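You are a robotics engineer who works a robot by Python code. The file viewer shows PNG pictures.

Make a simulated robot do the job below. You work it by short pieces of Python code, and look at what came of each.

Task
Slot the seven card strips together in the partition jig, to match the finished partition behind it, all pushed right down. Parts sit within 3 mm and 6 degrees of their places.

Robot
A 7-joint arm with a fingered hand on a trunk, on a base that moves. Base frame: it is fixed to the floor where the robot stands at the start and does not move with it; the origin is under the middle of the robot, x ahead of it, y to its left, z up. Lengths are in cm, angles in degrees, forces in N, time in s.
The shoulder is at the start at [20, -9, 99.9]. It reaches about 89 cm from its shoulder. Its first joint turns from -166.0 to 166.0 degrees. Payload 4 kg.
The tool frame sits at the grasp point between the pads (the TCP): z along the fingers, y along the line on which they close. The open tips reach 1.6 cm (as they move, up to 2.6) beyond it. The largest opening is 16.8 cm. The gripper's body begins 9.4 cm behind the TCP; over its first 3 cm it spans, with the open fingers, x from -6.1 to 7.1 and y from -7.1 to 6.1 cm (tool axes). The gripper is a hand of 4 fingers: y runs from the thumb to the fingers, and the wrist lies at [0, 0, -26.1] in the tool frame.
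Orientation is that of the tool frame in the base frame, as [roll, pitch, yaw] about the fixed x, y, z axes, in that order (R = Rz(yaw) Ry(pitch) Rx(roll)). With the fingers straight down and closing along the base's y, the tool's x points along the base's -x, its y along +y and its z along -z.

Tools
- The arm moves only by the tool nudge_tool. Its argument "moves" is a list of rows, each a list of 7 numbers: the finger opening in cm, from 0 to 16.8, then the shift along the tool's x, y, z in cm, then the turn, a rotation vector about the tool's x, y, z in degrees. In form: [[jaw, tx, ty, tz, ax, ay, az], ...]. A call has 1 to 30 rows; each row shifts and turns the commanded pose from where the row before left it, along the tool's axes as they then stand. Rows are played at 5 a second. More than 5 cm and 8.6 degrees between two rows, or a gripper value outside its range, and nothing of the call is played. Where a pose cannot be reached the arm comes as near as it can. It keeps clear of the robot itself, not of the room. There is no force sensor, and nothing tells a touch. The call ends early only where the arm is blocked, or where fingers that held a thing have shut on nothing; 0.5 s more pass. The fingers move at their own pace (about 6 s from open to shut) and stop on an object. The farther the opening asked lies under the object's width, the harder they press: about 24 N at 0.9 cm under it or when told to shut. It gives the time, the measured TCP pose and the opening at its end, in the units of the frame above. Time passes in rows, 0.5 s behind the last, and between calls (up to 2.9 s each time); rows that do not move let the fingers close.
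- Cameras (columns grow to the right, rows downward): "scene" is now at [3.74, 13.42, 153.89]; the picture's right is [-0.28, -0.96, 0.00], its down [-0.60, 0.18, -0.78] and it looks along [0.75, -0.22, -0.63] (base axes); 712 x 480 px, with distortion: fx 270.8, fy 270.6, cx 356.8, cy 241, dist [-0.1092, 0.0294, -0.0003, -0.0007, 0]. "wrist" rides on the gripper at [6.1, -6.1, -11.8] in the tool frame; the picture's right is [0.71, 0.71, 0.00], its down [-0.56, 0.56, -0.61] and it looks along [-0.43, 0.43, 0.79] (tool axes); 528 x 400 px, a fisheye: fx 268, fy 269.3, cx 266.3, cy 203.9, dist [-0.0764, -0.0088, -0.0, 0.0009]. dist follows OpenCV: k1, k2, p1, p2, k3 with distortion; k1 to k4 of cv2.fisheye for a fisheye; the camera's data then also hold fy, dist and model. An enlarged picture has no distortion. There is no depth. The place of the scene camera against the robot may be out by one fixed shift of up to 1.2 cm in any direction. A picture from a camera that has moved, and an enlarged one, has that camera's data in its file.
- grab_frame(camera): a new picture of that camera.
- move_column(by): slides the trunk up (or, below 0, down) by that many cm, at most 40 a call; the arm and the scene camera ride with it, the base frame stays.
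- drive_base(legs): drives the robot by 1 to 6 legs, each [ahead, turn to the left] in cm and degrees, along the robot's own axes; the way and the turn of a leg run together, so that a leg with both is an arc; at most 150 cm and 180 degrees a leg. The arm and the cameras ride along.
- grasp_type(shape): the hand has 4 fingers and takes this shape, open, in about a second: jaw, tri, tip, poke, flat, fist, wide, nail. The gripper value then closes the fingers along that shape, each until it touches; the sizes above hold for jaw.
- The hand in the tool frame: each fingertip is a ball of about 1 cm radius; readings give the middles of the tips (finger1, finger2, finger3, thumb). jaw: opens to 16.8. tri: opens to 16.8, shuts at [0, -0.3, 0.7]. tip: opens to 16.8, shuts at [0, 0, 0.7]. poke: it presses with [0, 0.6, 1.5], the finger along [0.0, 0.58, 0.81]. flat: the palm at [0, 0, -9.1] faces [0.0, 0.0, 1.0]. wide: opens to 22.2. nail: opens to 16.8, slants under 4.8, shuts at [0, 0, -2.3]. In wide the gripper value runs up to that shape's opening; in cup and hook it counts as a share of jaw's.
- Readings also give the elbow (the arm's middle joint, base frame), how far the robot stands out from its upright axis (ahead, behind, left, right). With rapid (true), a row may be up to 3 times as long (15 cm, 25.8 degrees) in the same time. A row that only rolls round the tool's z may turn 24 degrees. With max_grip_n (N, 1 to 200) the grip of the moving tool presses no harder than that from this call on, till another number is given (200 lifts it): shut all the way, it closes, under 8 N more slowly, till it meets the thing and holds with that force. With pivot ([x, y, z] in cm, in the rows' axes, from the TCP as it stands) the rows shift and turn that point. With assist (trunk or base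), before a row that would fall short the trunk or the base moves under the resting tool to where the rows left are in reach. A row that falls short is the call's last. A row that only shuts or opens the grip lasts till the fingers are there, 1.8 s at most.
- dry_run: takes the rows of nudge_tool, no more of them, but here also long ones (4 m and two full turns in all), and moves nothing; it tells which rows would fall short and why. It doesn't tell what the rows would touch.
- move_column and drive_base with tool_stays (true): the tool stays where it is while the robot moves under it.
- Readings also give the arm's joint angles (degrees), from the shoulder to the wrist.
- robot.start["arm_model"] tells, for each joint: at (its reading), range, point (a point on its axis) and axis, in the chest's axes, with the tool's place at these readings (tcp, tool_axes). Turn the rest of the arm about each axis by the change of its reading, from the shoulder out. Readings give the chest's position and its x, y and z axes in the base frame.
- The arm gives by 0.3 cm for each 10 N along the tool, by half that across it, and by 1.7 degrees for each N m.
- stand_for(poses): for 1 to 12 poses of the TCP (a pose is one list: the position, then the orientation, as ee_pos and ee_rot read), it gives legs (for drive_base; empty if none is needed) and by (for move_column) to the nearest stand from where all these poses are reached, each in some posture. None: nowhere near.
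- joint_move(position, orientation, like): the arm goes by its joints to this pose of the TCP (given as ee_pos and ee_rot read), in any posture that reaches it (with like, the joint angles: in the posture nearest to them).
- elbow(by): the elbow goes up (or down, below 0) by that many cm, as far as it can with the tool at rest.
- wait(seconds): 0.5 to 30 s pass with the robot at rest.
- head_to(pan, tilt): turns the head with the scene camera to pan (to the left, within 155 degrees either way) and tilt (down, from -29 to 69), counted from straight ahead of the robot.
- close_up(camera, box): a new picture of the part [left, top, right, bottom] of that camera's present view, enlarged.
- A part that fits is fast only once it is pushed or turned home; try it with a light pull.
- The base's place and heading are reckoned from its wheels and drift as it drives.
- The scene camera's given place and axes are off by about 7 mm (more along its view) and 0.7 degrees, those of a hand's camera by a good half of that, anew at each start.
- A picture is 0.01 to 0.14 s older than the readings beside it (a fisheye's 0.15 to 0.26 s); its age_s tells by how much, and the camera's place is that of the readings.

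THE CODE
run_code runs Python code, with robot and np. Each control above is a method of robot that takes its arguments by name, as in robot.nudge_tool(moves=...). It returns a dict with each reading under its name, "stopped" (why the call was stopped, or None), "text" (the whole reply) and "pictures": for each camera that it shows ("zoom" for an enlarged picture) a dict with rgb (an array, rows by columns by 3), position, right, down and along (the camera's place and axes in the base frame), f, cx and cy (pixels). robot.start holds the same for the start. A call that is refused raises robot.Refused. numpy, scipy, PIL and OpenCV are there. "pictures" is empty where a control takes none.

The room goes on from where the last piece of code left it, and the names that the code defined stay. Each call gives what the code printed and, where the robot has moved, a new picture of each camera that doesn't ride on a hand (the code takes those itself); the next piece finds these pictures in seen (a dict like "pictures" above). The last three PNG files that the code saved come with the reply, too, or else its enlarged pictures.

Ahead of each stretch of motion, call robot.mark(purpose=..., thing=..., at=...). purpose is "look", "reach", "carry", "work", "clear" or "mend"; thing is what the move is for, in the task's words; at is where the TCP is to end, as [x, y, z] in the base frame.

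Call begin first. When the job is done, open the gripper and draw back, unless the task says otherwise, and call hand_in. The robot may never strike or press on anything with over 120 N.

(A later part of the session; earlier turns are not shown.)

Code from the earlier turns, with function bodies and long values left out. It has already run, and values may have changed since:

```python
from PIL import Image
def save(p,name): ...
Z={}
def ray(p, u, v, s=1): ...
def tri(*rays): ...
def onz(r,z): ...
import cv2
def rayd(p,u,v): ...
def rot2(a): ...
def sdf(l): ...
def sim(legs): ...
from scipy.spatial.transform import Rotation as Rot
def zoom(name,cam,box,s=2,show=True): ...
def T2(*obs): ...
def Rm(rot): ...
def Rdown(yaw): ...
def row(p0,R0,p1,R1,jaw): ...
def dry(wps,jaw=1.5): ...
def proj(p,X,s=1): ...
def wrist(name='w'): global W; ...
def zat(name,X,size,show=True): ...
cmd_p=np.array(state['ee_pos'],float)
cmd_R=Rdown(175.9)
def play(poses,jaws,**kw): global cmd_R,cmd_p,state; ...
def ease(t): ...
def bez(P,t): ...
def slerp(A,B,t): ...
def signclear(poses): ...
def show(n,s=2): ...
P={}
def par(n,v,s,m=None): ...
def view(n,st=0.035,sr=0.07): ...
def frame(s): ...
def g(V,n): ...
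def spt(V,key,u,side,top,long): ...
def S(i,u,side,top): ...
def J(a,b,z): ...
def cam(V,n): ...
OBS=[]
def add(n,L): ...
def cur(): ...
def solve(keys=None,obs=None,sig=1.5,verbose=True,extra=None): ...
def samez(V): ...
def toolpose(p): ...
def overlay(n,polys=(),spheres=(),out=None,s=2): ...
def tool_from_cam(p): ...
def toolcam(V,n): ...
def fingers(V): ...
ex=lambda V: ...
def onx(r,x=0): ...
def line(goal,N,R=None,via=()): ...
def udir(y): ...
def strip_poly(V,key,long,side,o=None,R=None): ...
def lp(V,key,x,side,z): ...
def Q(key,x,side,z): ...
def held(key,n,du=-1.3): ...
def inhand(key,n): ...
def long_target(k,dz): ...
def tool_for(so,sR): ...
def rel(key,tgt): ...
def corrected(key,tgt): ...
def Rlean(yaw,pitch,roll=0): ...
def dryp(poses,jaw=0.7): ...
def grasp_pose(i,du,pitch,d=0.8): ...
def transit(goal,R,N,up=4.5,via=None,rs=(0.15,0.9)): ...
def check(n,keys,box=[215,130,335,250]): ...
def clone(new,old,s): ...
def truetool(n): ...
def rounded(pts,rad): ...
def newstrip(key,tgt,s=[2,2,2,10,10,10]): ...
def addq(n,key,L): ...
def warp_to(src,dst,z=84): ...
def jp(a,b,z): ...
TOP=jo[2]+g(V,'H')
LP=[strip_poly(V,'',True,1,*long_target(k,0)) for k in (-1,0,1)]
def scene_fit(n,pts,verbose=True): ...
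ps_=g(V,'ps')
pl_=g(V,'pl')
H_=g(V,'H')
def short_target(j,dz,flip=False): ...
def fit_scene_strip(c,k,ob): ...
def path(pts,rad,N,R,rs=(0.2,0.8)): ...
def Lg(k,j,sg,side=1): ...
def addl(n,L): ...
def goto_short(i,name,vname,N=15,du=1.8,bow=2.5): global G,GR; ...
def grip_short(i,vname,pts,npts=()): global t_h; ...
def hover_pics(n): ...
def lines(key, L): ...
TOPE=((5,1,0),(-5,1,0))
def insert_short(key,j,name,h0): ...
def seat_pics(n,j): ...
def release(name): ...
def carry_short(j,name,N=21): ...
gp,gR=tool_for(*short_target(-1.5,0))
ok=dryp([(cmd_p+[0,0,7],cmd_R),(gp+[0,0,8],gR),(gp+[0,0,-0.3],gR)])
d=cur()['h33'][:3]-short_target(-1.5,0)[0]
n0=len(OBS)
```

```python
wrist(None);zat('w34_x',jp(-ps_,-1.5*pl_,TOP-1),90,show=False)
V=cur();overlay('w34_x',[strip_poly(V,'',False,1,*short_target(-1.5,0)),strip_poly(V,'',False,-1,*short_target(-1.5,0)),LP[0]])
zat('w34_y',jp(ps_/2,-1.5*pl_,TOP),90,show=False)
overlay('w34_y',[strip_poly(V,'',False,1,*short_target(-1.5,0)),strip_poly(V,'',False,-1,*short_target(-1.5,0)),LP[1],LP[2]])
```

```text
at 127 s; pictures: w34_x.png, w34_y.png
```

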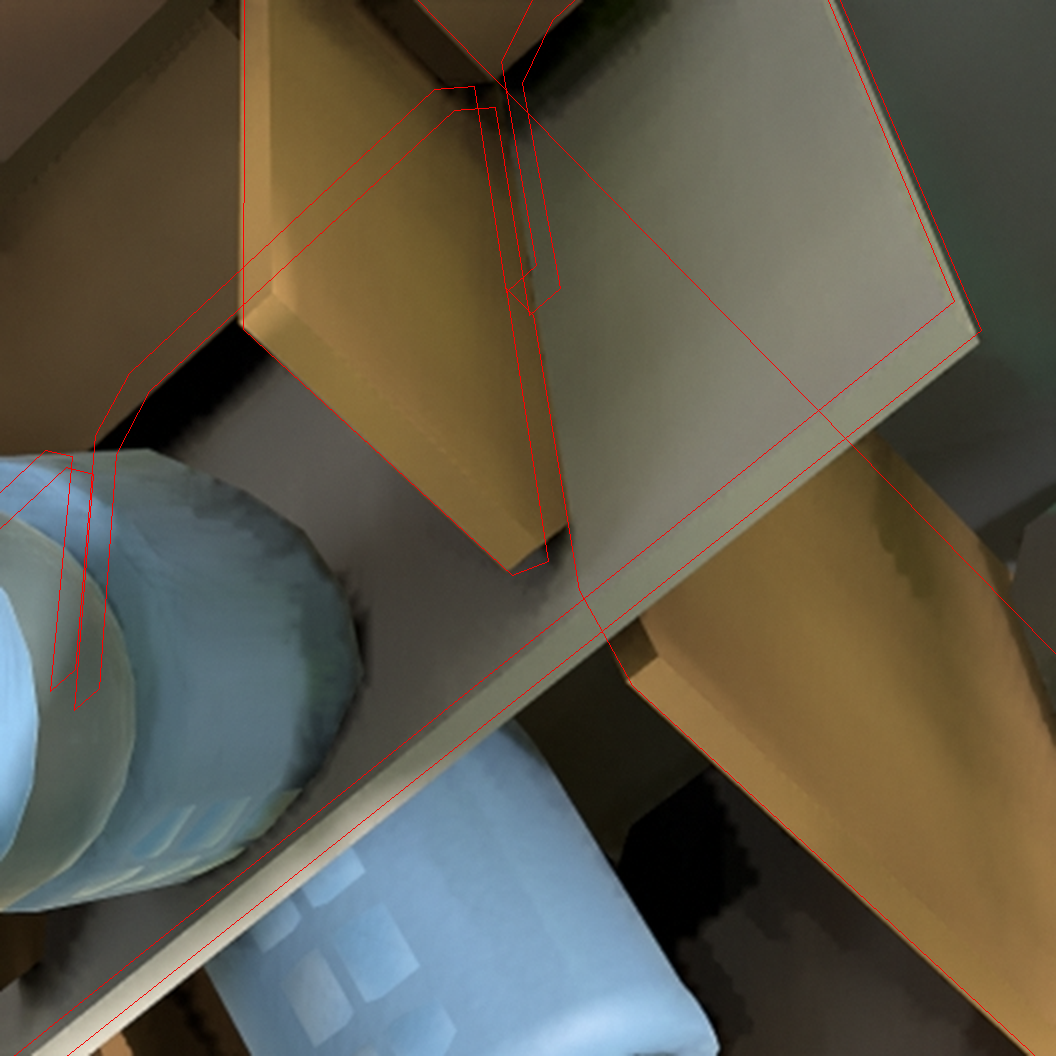

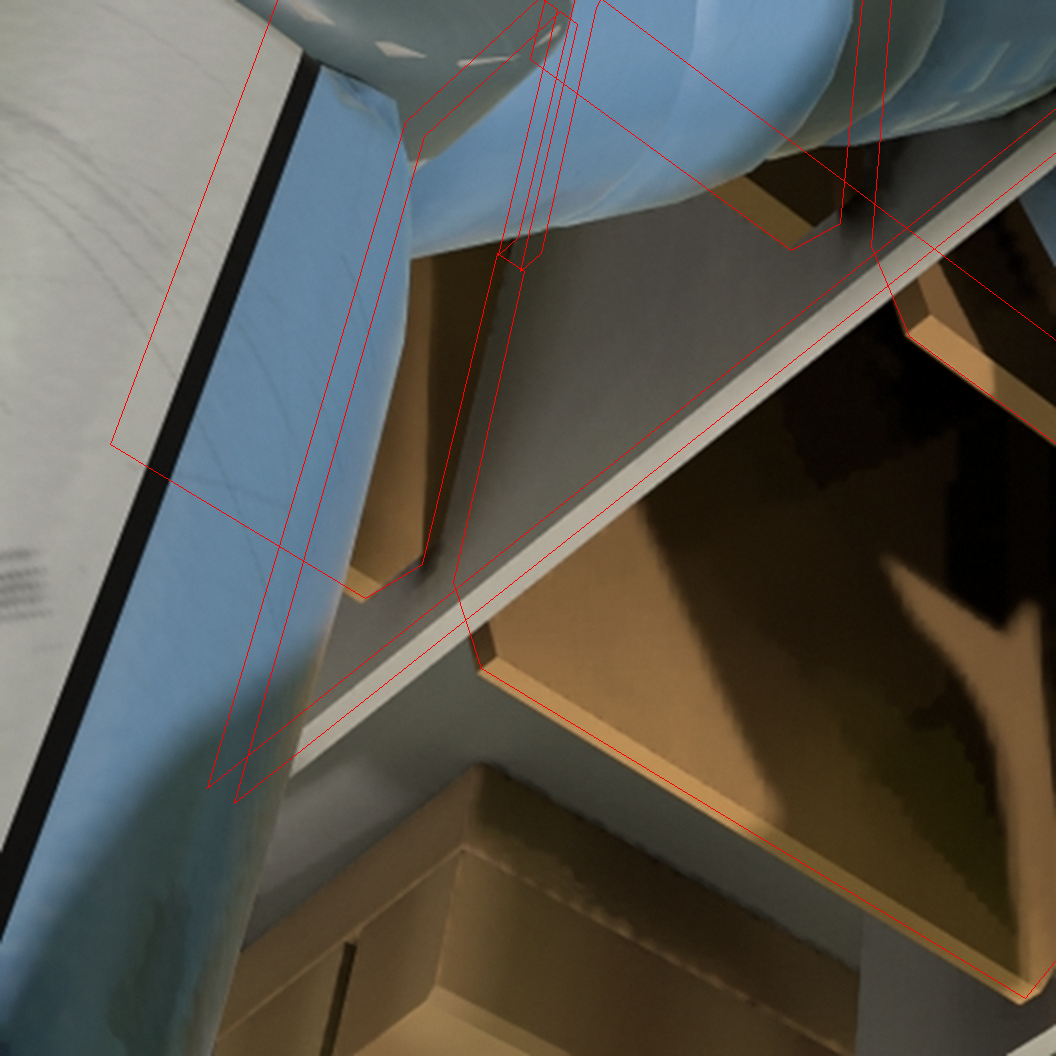

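```python
p0,R0=cmd_p.copy(),cmd_R.copy()
robot.mark(purpose='work',thing='fourth short card strip',at=(p0-[0,0,0.25]).tolist())
play([(p0-[0,0,0.13],R0),(p0-[0,0,0.25],R0)],0)
zat('w35_y',jp(ps_/2,-1.5*pl_,TOP),90,show=True)
goal=np.array([59,2,102.]);robot.mark(purpose='clear',thing='finished partition in the jig',at=goal.tolist())
play([(cmd_p.copy(),R0)]*2,0.7)
poses=path([[p0[0],p0[1],94.5],goal],[3],16,Rdown(190.4))
play(poses+[poses[-1]]*2,[0.7]*6+[16.8]*12)
wrist('w');zoom('s36_jig','scene',[240,355,375,460]);
```

```text
t 127.1 stopped None pos [55.96, -2.06, 87.49] rot [179.4, 0.6, -169.0] w 0.06 err [-0.07  0.07  0.31] [ 0.09 -0.14  0.14]
  tips [[9.72, 0.05, 0.55], [0.0, 0.67, 0.42], [-9.78, 0.02, 0.53], [-0.03, -0.72, 0.51]] q [48.8, -105.1, 12.5, 127.6, -0.2, 39.1, -48.7] chest z 108.34
t 128.4 stopped None pos [55.96, -2.09, 86.98] rot [179.5, 0.4, -169.0] w 0.66 err [-0.07  0.04 -0.2 ] [-0.05  0.04  0.14]
  tips [[11.57, 0.04, -0.66], [-0.02, 1.15, 0.6], [-11.49, -0.08, -0.54], [-0.01, -1.23, 0.62]] q [48.8, -105.1, 13.2, 127.8, -0.2, 38.3, -48.7] chest z 108.32
t 132.2 stopped None pos [58.86, 2.08, 101.82] rot [-179.8, 0.0, -169.6] w 16.76 err [-0.14  0.08 -0.18] [-0.2  -0.04 -0.  ]
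  tips [[12.41, 0.03, -1.17], [-0.02, 9.29, 0.66], [-12.36, 0.04, -1.35], [0.01, -9.27, 0.68]] q [38.9, -96.8, 2.6, 107.5, 0.5, 70.0, -47.2] chest z 108.32
at 132 s; pictures: scene, w35_y.png, w.png, s36_jig.png
```

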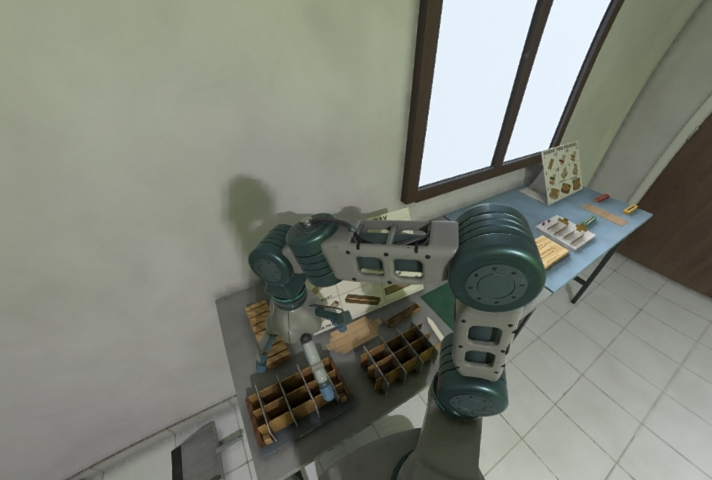

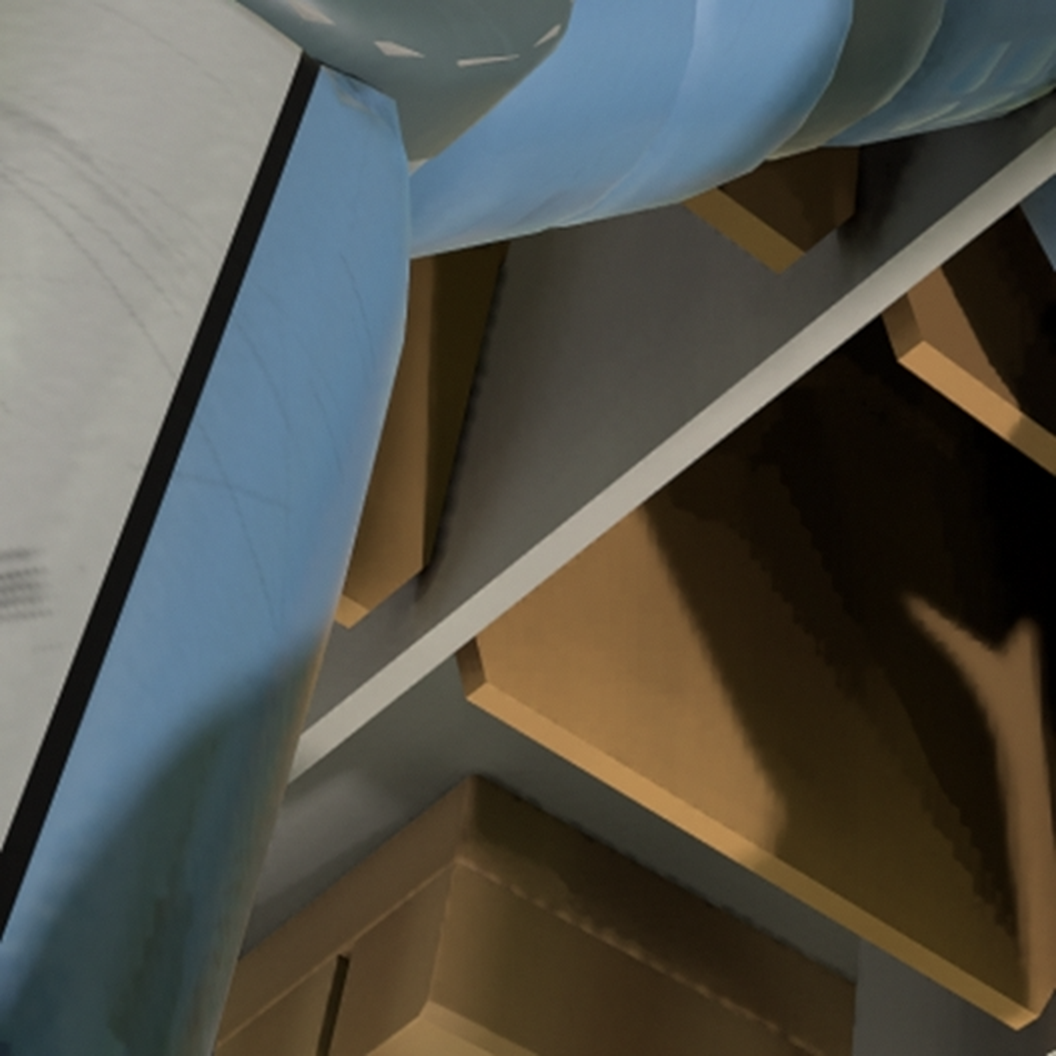

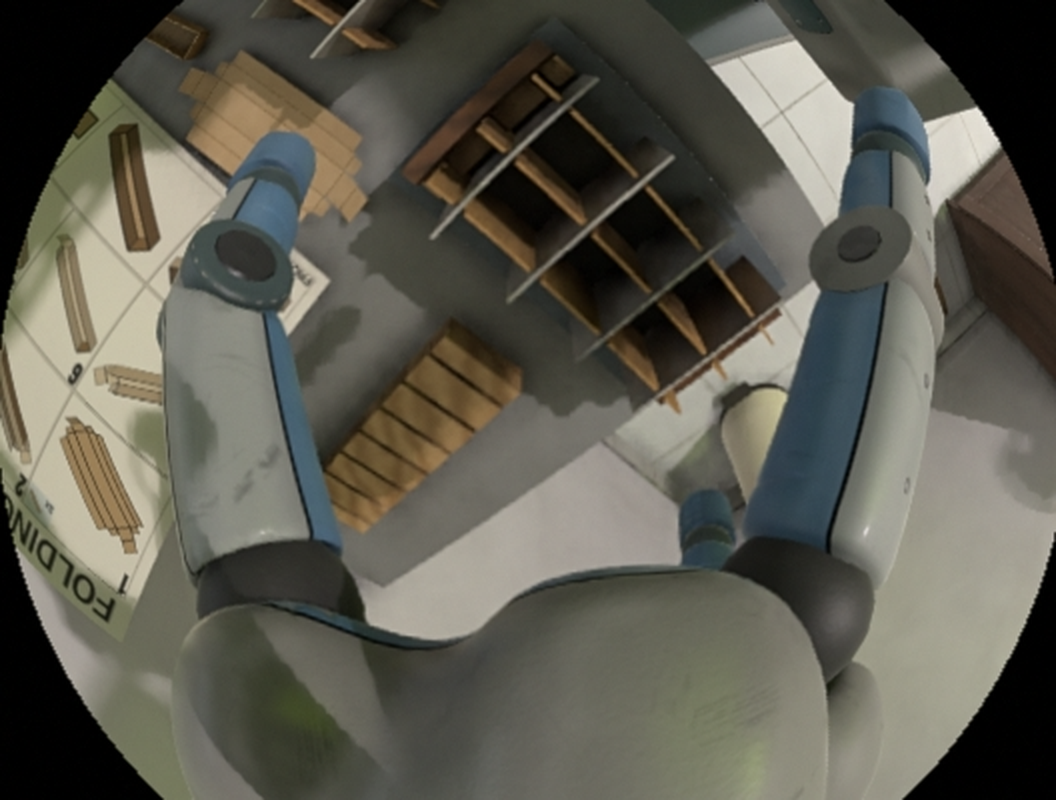

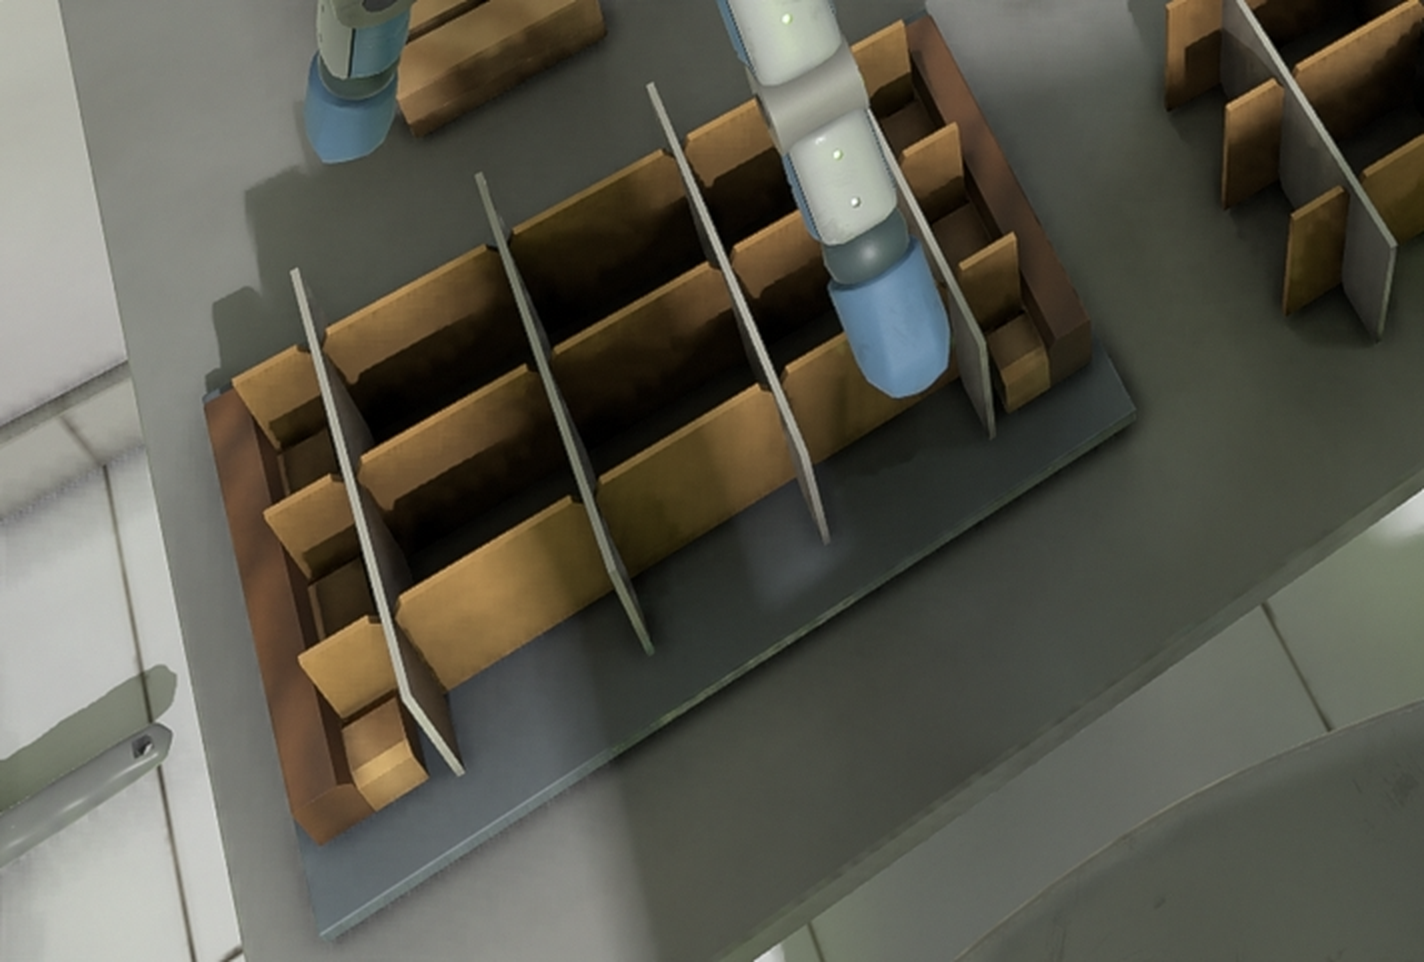

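```python
zoom('w36_a','wrist',[198,15,348,165]);zoom('w36_b','wrist',[275,95,400,220]);view('w36',0.15,0.4)
zoom('s36_all','scene',[205,270,450,440]);
```

```text
at 132 s; pictures: w36_a.png, w36_b.png, s36_all.png
```

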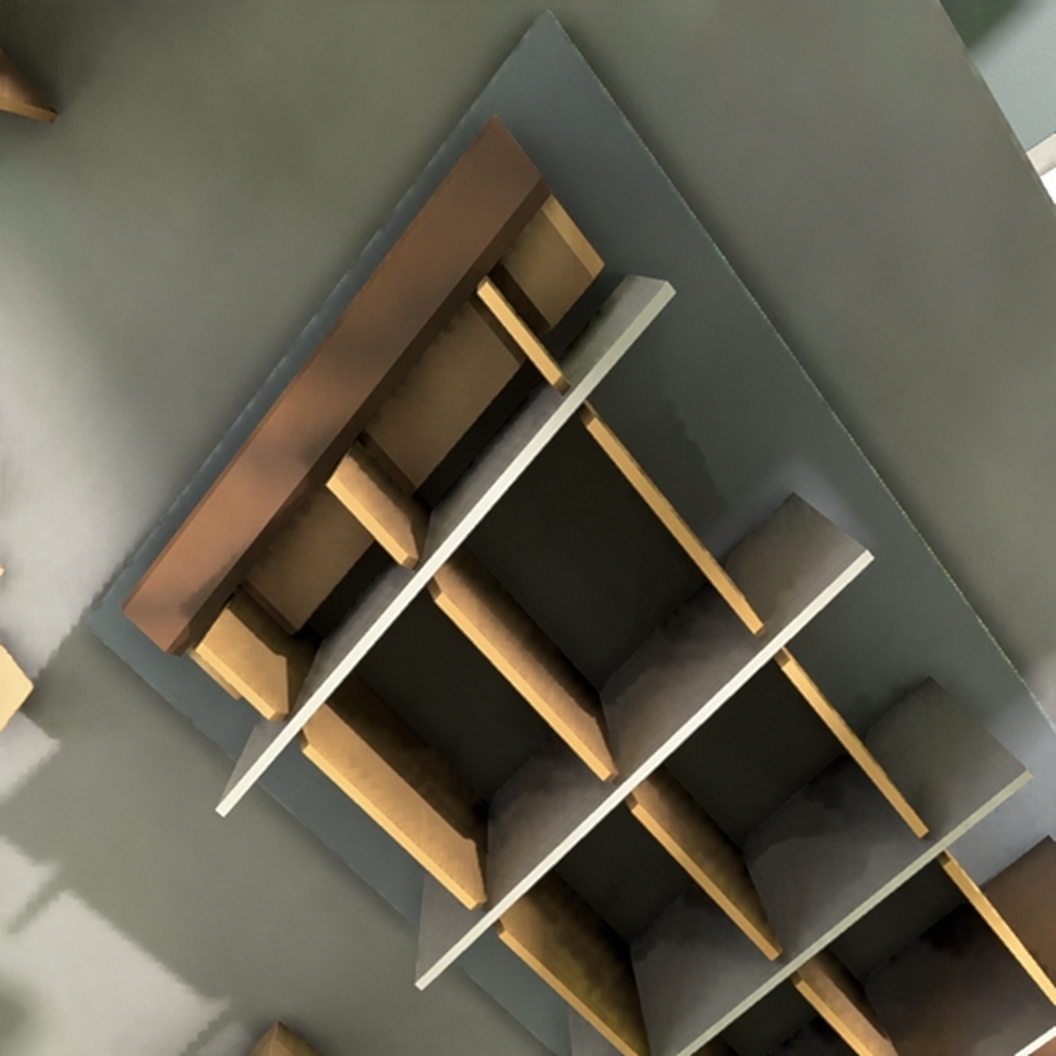

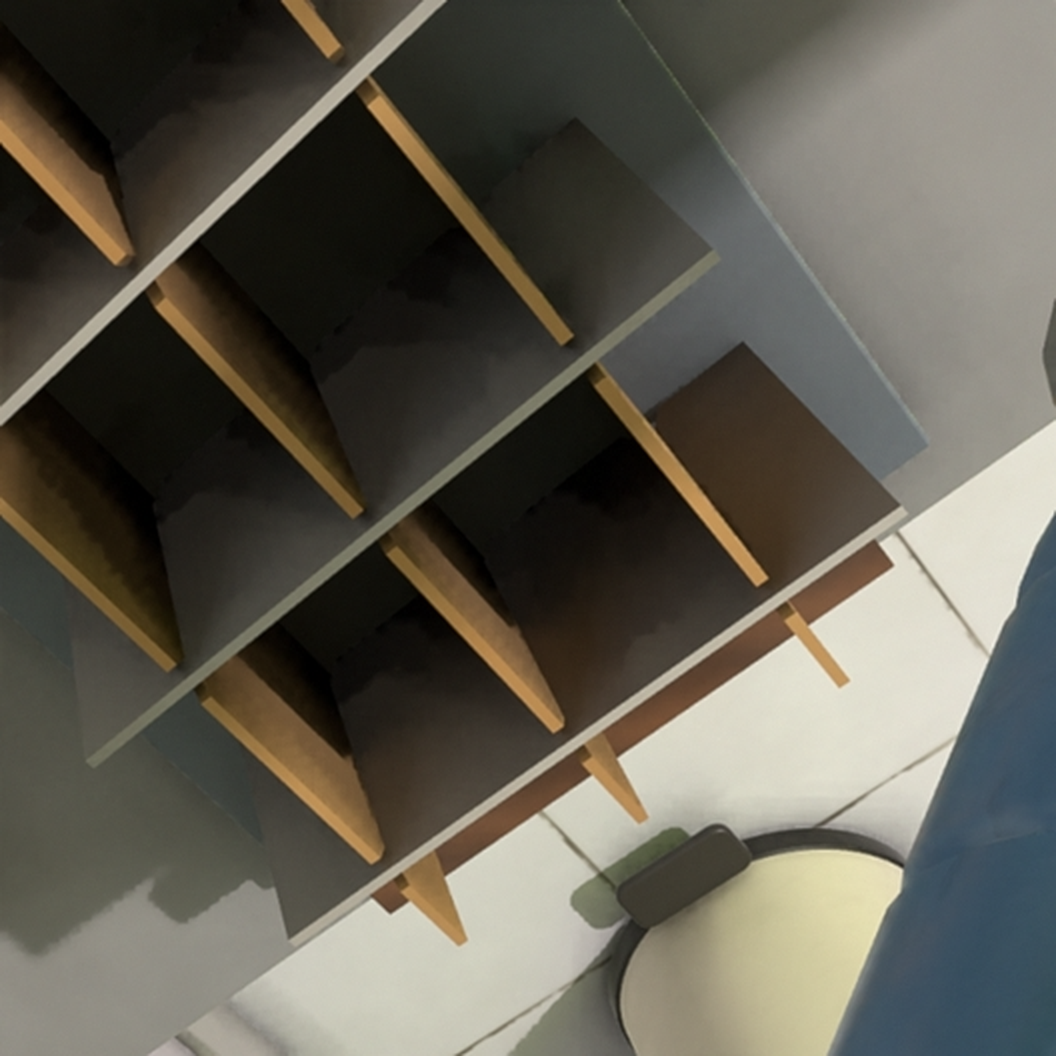

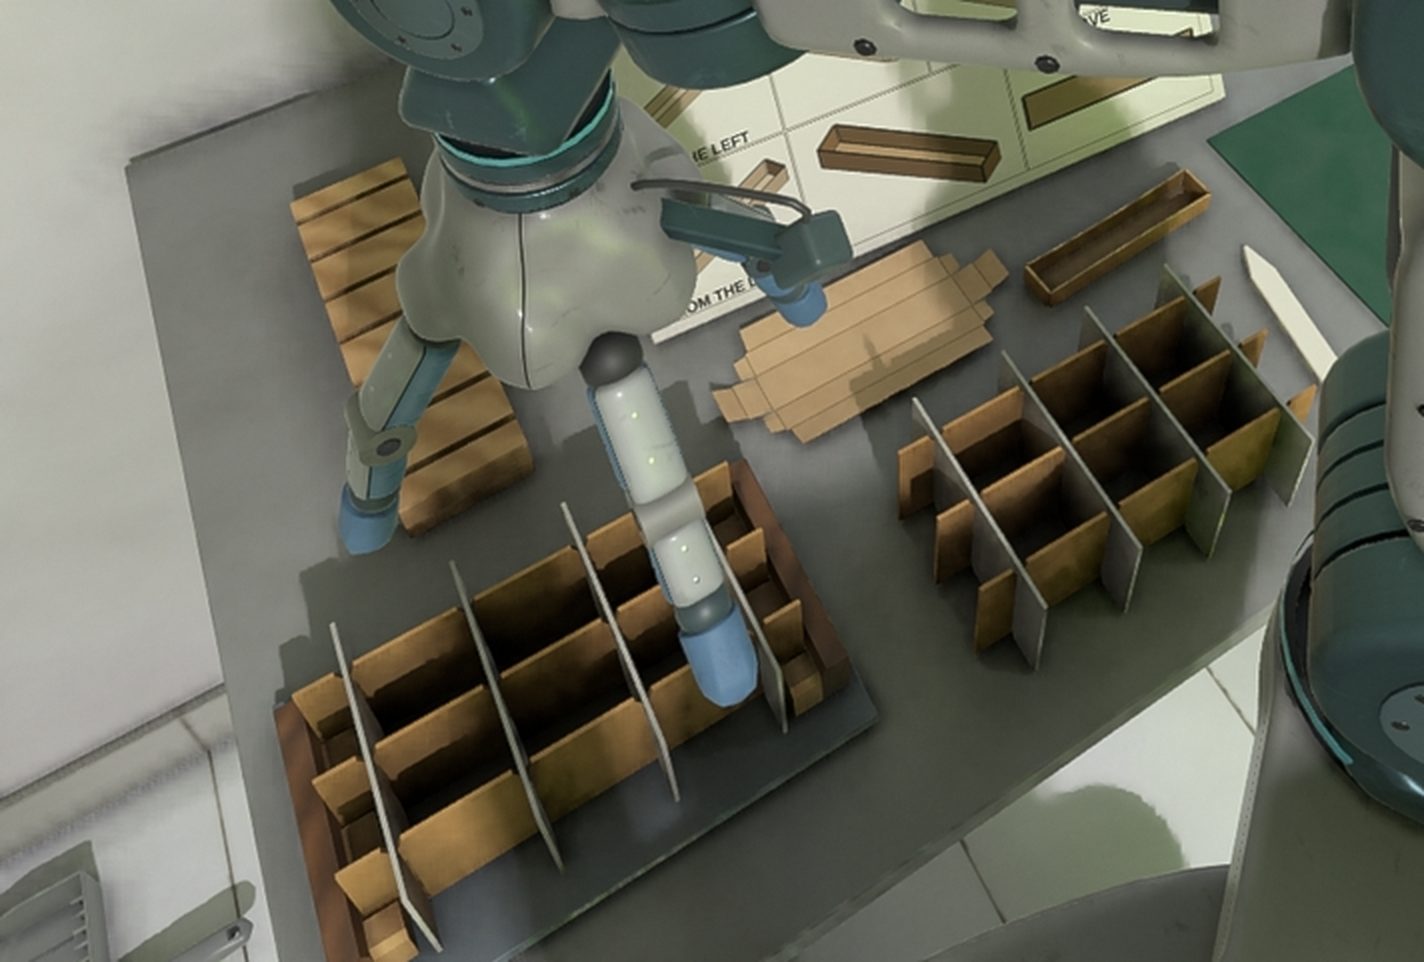

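```python
n0=len(OBS)
tg={}
for nm,k in (('fn',-1),('fm',0),('ff',1)): tg[nm]=long_target(k,0);newstrip(nm,tg[nm],[0.3,0.3,0.5,0.3,0.5,2])
for nm,j in (('f1',1.5),('f2',.5),('f3',-.5),('f4',-1.5)): tg[nm]=short_target(j,0);newstrip(nm,tg[nm],[0.3,0.1,0.5,0.5,0.7,3])
addq('w36_a','f4',[('Ls/2',-1,'0',(666,280)),('Ls/2',1,'0',(676,291)),('Ls/2',-1,'-H',(629,274)),('-Ls/2',-1,'0',(215,809)),('-Ls/2',1,'0',(224,817))])
addq('w36_a','f3',[('Ls/2',-1,'0',(867,548)),('Ls/2',1,'0',(875,558)),('Ls/2',-1,'-H',(793,491)),('-Ls/2',-1,'0',(415,984)),('-Ls/2',1,'0',(422,991))])
addq('w36_b','f2',[('Ls/2',-1,'0',(713,249)),('Ls/2',1,'0',(721,260)),('Ls/2',-1,'-H',(575,118)),('-Ls/2',-1,'0',(87,762)),('-Ls/2',1,'0',(94,769))])
addq('w36_b','f1',[('Ls/2',-1,'0',(901,506)),('Ls/2',1,'0',(908,515)),('Ls/2',-1,'-H',(743,341)),('-Ls/2',-1,'0',(288,940)),('-Ls/2',1,'0',(296,947))])
addq('w36_a','fn',[('-Ll/2',1,'0',(476,291)),('-.5*pl-mo',1,'0',(754,634)),('.5*pl-mo',1,'0',(920,839))]);addq('w36_b','fn',[('1.5*pl-mo',1,'0',(757,588)),('Ll/2',1,'0',(838,689))])
addq('w36_a','fm',[('-Ll/2',1,'0',(326,485)),('-1.5*pl-mo',1,'0',(402,566)),('-.5*pl-mo',1,'0',(605,781)),('.5*pl-mo',1,'0',(772,961))]);addq('w36_b','fm',[('1.5*pl-mo',1,'0',(555,733)),('Ll/2',1,'0',(639,825))])
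addq('w36_a','ff',[('-Ll/2',1,'0',(195,650)),('-1.5*pl-mo',1,'0',(270,721)),('-.5*pl-mo',1,'0',(470,910))]);addq('w36_b','ff',[('.5*pl-mo',1,'0',(169,672)),('1.5*pl-mo',1,'0',(372,865)),('Ll/2',1,'0',(459,947))])
add('w36_a',[(J('-ha','-bo','hs'),(494,116)),(J('ha','-bo','hs'),(121,610))])
add('w36_b',[(J('-ha','bo','hs'),(894,565)),(J('ha','bo','hs'),(391,914))])
solve(keys=['vw36']+list(tg),obs=OBS[n0:],verbose=False)
V=cur()
for nm in tg:
    so,sR=frame(V[nm]);to,tR=tg[nm];print(nm,'offset mm',(10*tR.T@(so-to)).round(1),'turn deg',Rot.from_matrix(tR.T@sR).as_rotvec(degrees=True).round(1))
```

```text
rms 0.5365887562455629
fn offset mm [-0.7  0.   2.1] turn deg [-0.   0.5 -0.1]
fm offset mm [0.1 0.1 1.2] turn deg [-0.   0.3 -0. ]
ff offset mm [0.3 0.  1.1] turn deg [-0.   0.2 -0.1]
f1 offset mm [-0.2  0.1  0.9] turn deg [0.3 0.  0.2]
f2 offset mm [-0.1 -0.1  0.9] turn deg [0.3 0.2 0.2]
f3 offset mm [0.2 0.1 1.3] turn deg [0.1 0.2 0.4]
f4 offset mm [-0.2  0.2  1. ] turn deg [-0.1  0.1  0.6]
at 132 s; pictures: none, as the robot has not moved
```

```python
zoom('s37_jig','scene',[240,355,365,440],show=False)
A=Z['s20_jig']['rgb'];B=Z['s37_jig']['rgb']
ga,gb=[cv2.cvtColor(x,cv2.COLOR_RGB2GRAY).astype('f4') for x in (A,B)]
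def shift(u,v,r=9):
    u,v=int(u/2),int(v/2);k=8
    a=cv2.resize(ga[v-r:v+r,u-r:u+r],None,fx=k,fy=k,interpolation=cv2.INTER_CUBIC);b=cv2.resize(gb[v-r-4:v+r+4,u-r-4:u+r+4],None,fx=k,fy=k,interpolation=cv2.INTER_CUBIC)
    m=cv2.matchTemplate(b,a,cv2.TM_CCOEFF_NORMED);_,s,_,l=cv2.minMaxLoc(m);return (np.array(l)/k-4)*2,round(s,2)
for n,uv in dict(comb_corner=(1130,505),stop_near=(1228,400),plate=(1283,515),stop_far=(1028,28),stopL=(132,503),nearR=(1134,296),midR=(1062,156),farR=(999,32),nearL=(249,817),midL=(207,636),farL=(170,470)).items(): print(n,*shift(*uv))
print('px per cm of height',proj(Z['s37_jig'],jp(-ps_,-10.4,TOP+1),2)-proj(Z['s37_jig'],jp(-ps_,-10.4,TOP),2))
Image.fromarray(np.hstack([A[120:320,420:650],B[120:320,420:650]])).resize((1380,600),Image.LANCZOS).save('cmp.png')
```

```text
comb_corner [0.  0.5] 0.88
stop_near [-0.75  0.  ] 0.95
plate [-0.75 -0.75] 0.96
stop_far [-0.75 -0.25] 0.99
stopL [-0.75 -0.25] 1.0
nearR [-2.  -2.5] 0.99
midR [-1.25 -0.25] 0.99
farR [-4.75 -1.  ] 0.98
nearL [-1.5 -2. ] 0.99
midL [-1.75  0.5 ] 0.99
farL [-4.5   1.25] 0.98
px per cm of height [[ -2.15 -18.74]]
at 132 s; pictures: cmp.png
```

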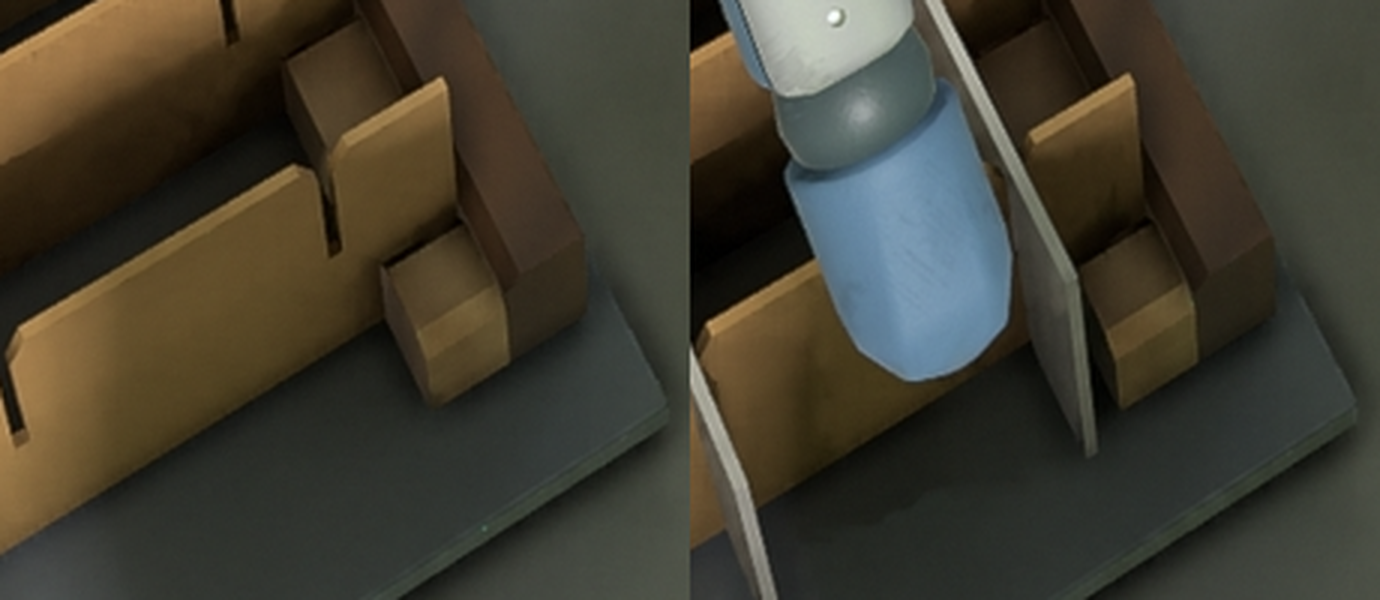

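Request:
hand_in()

```text
Handed in.
```

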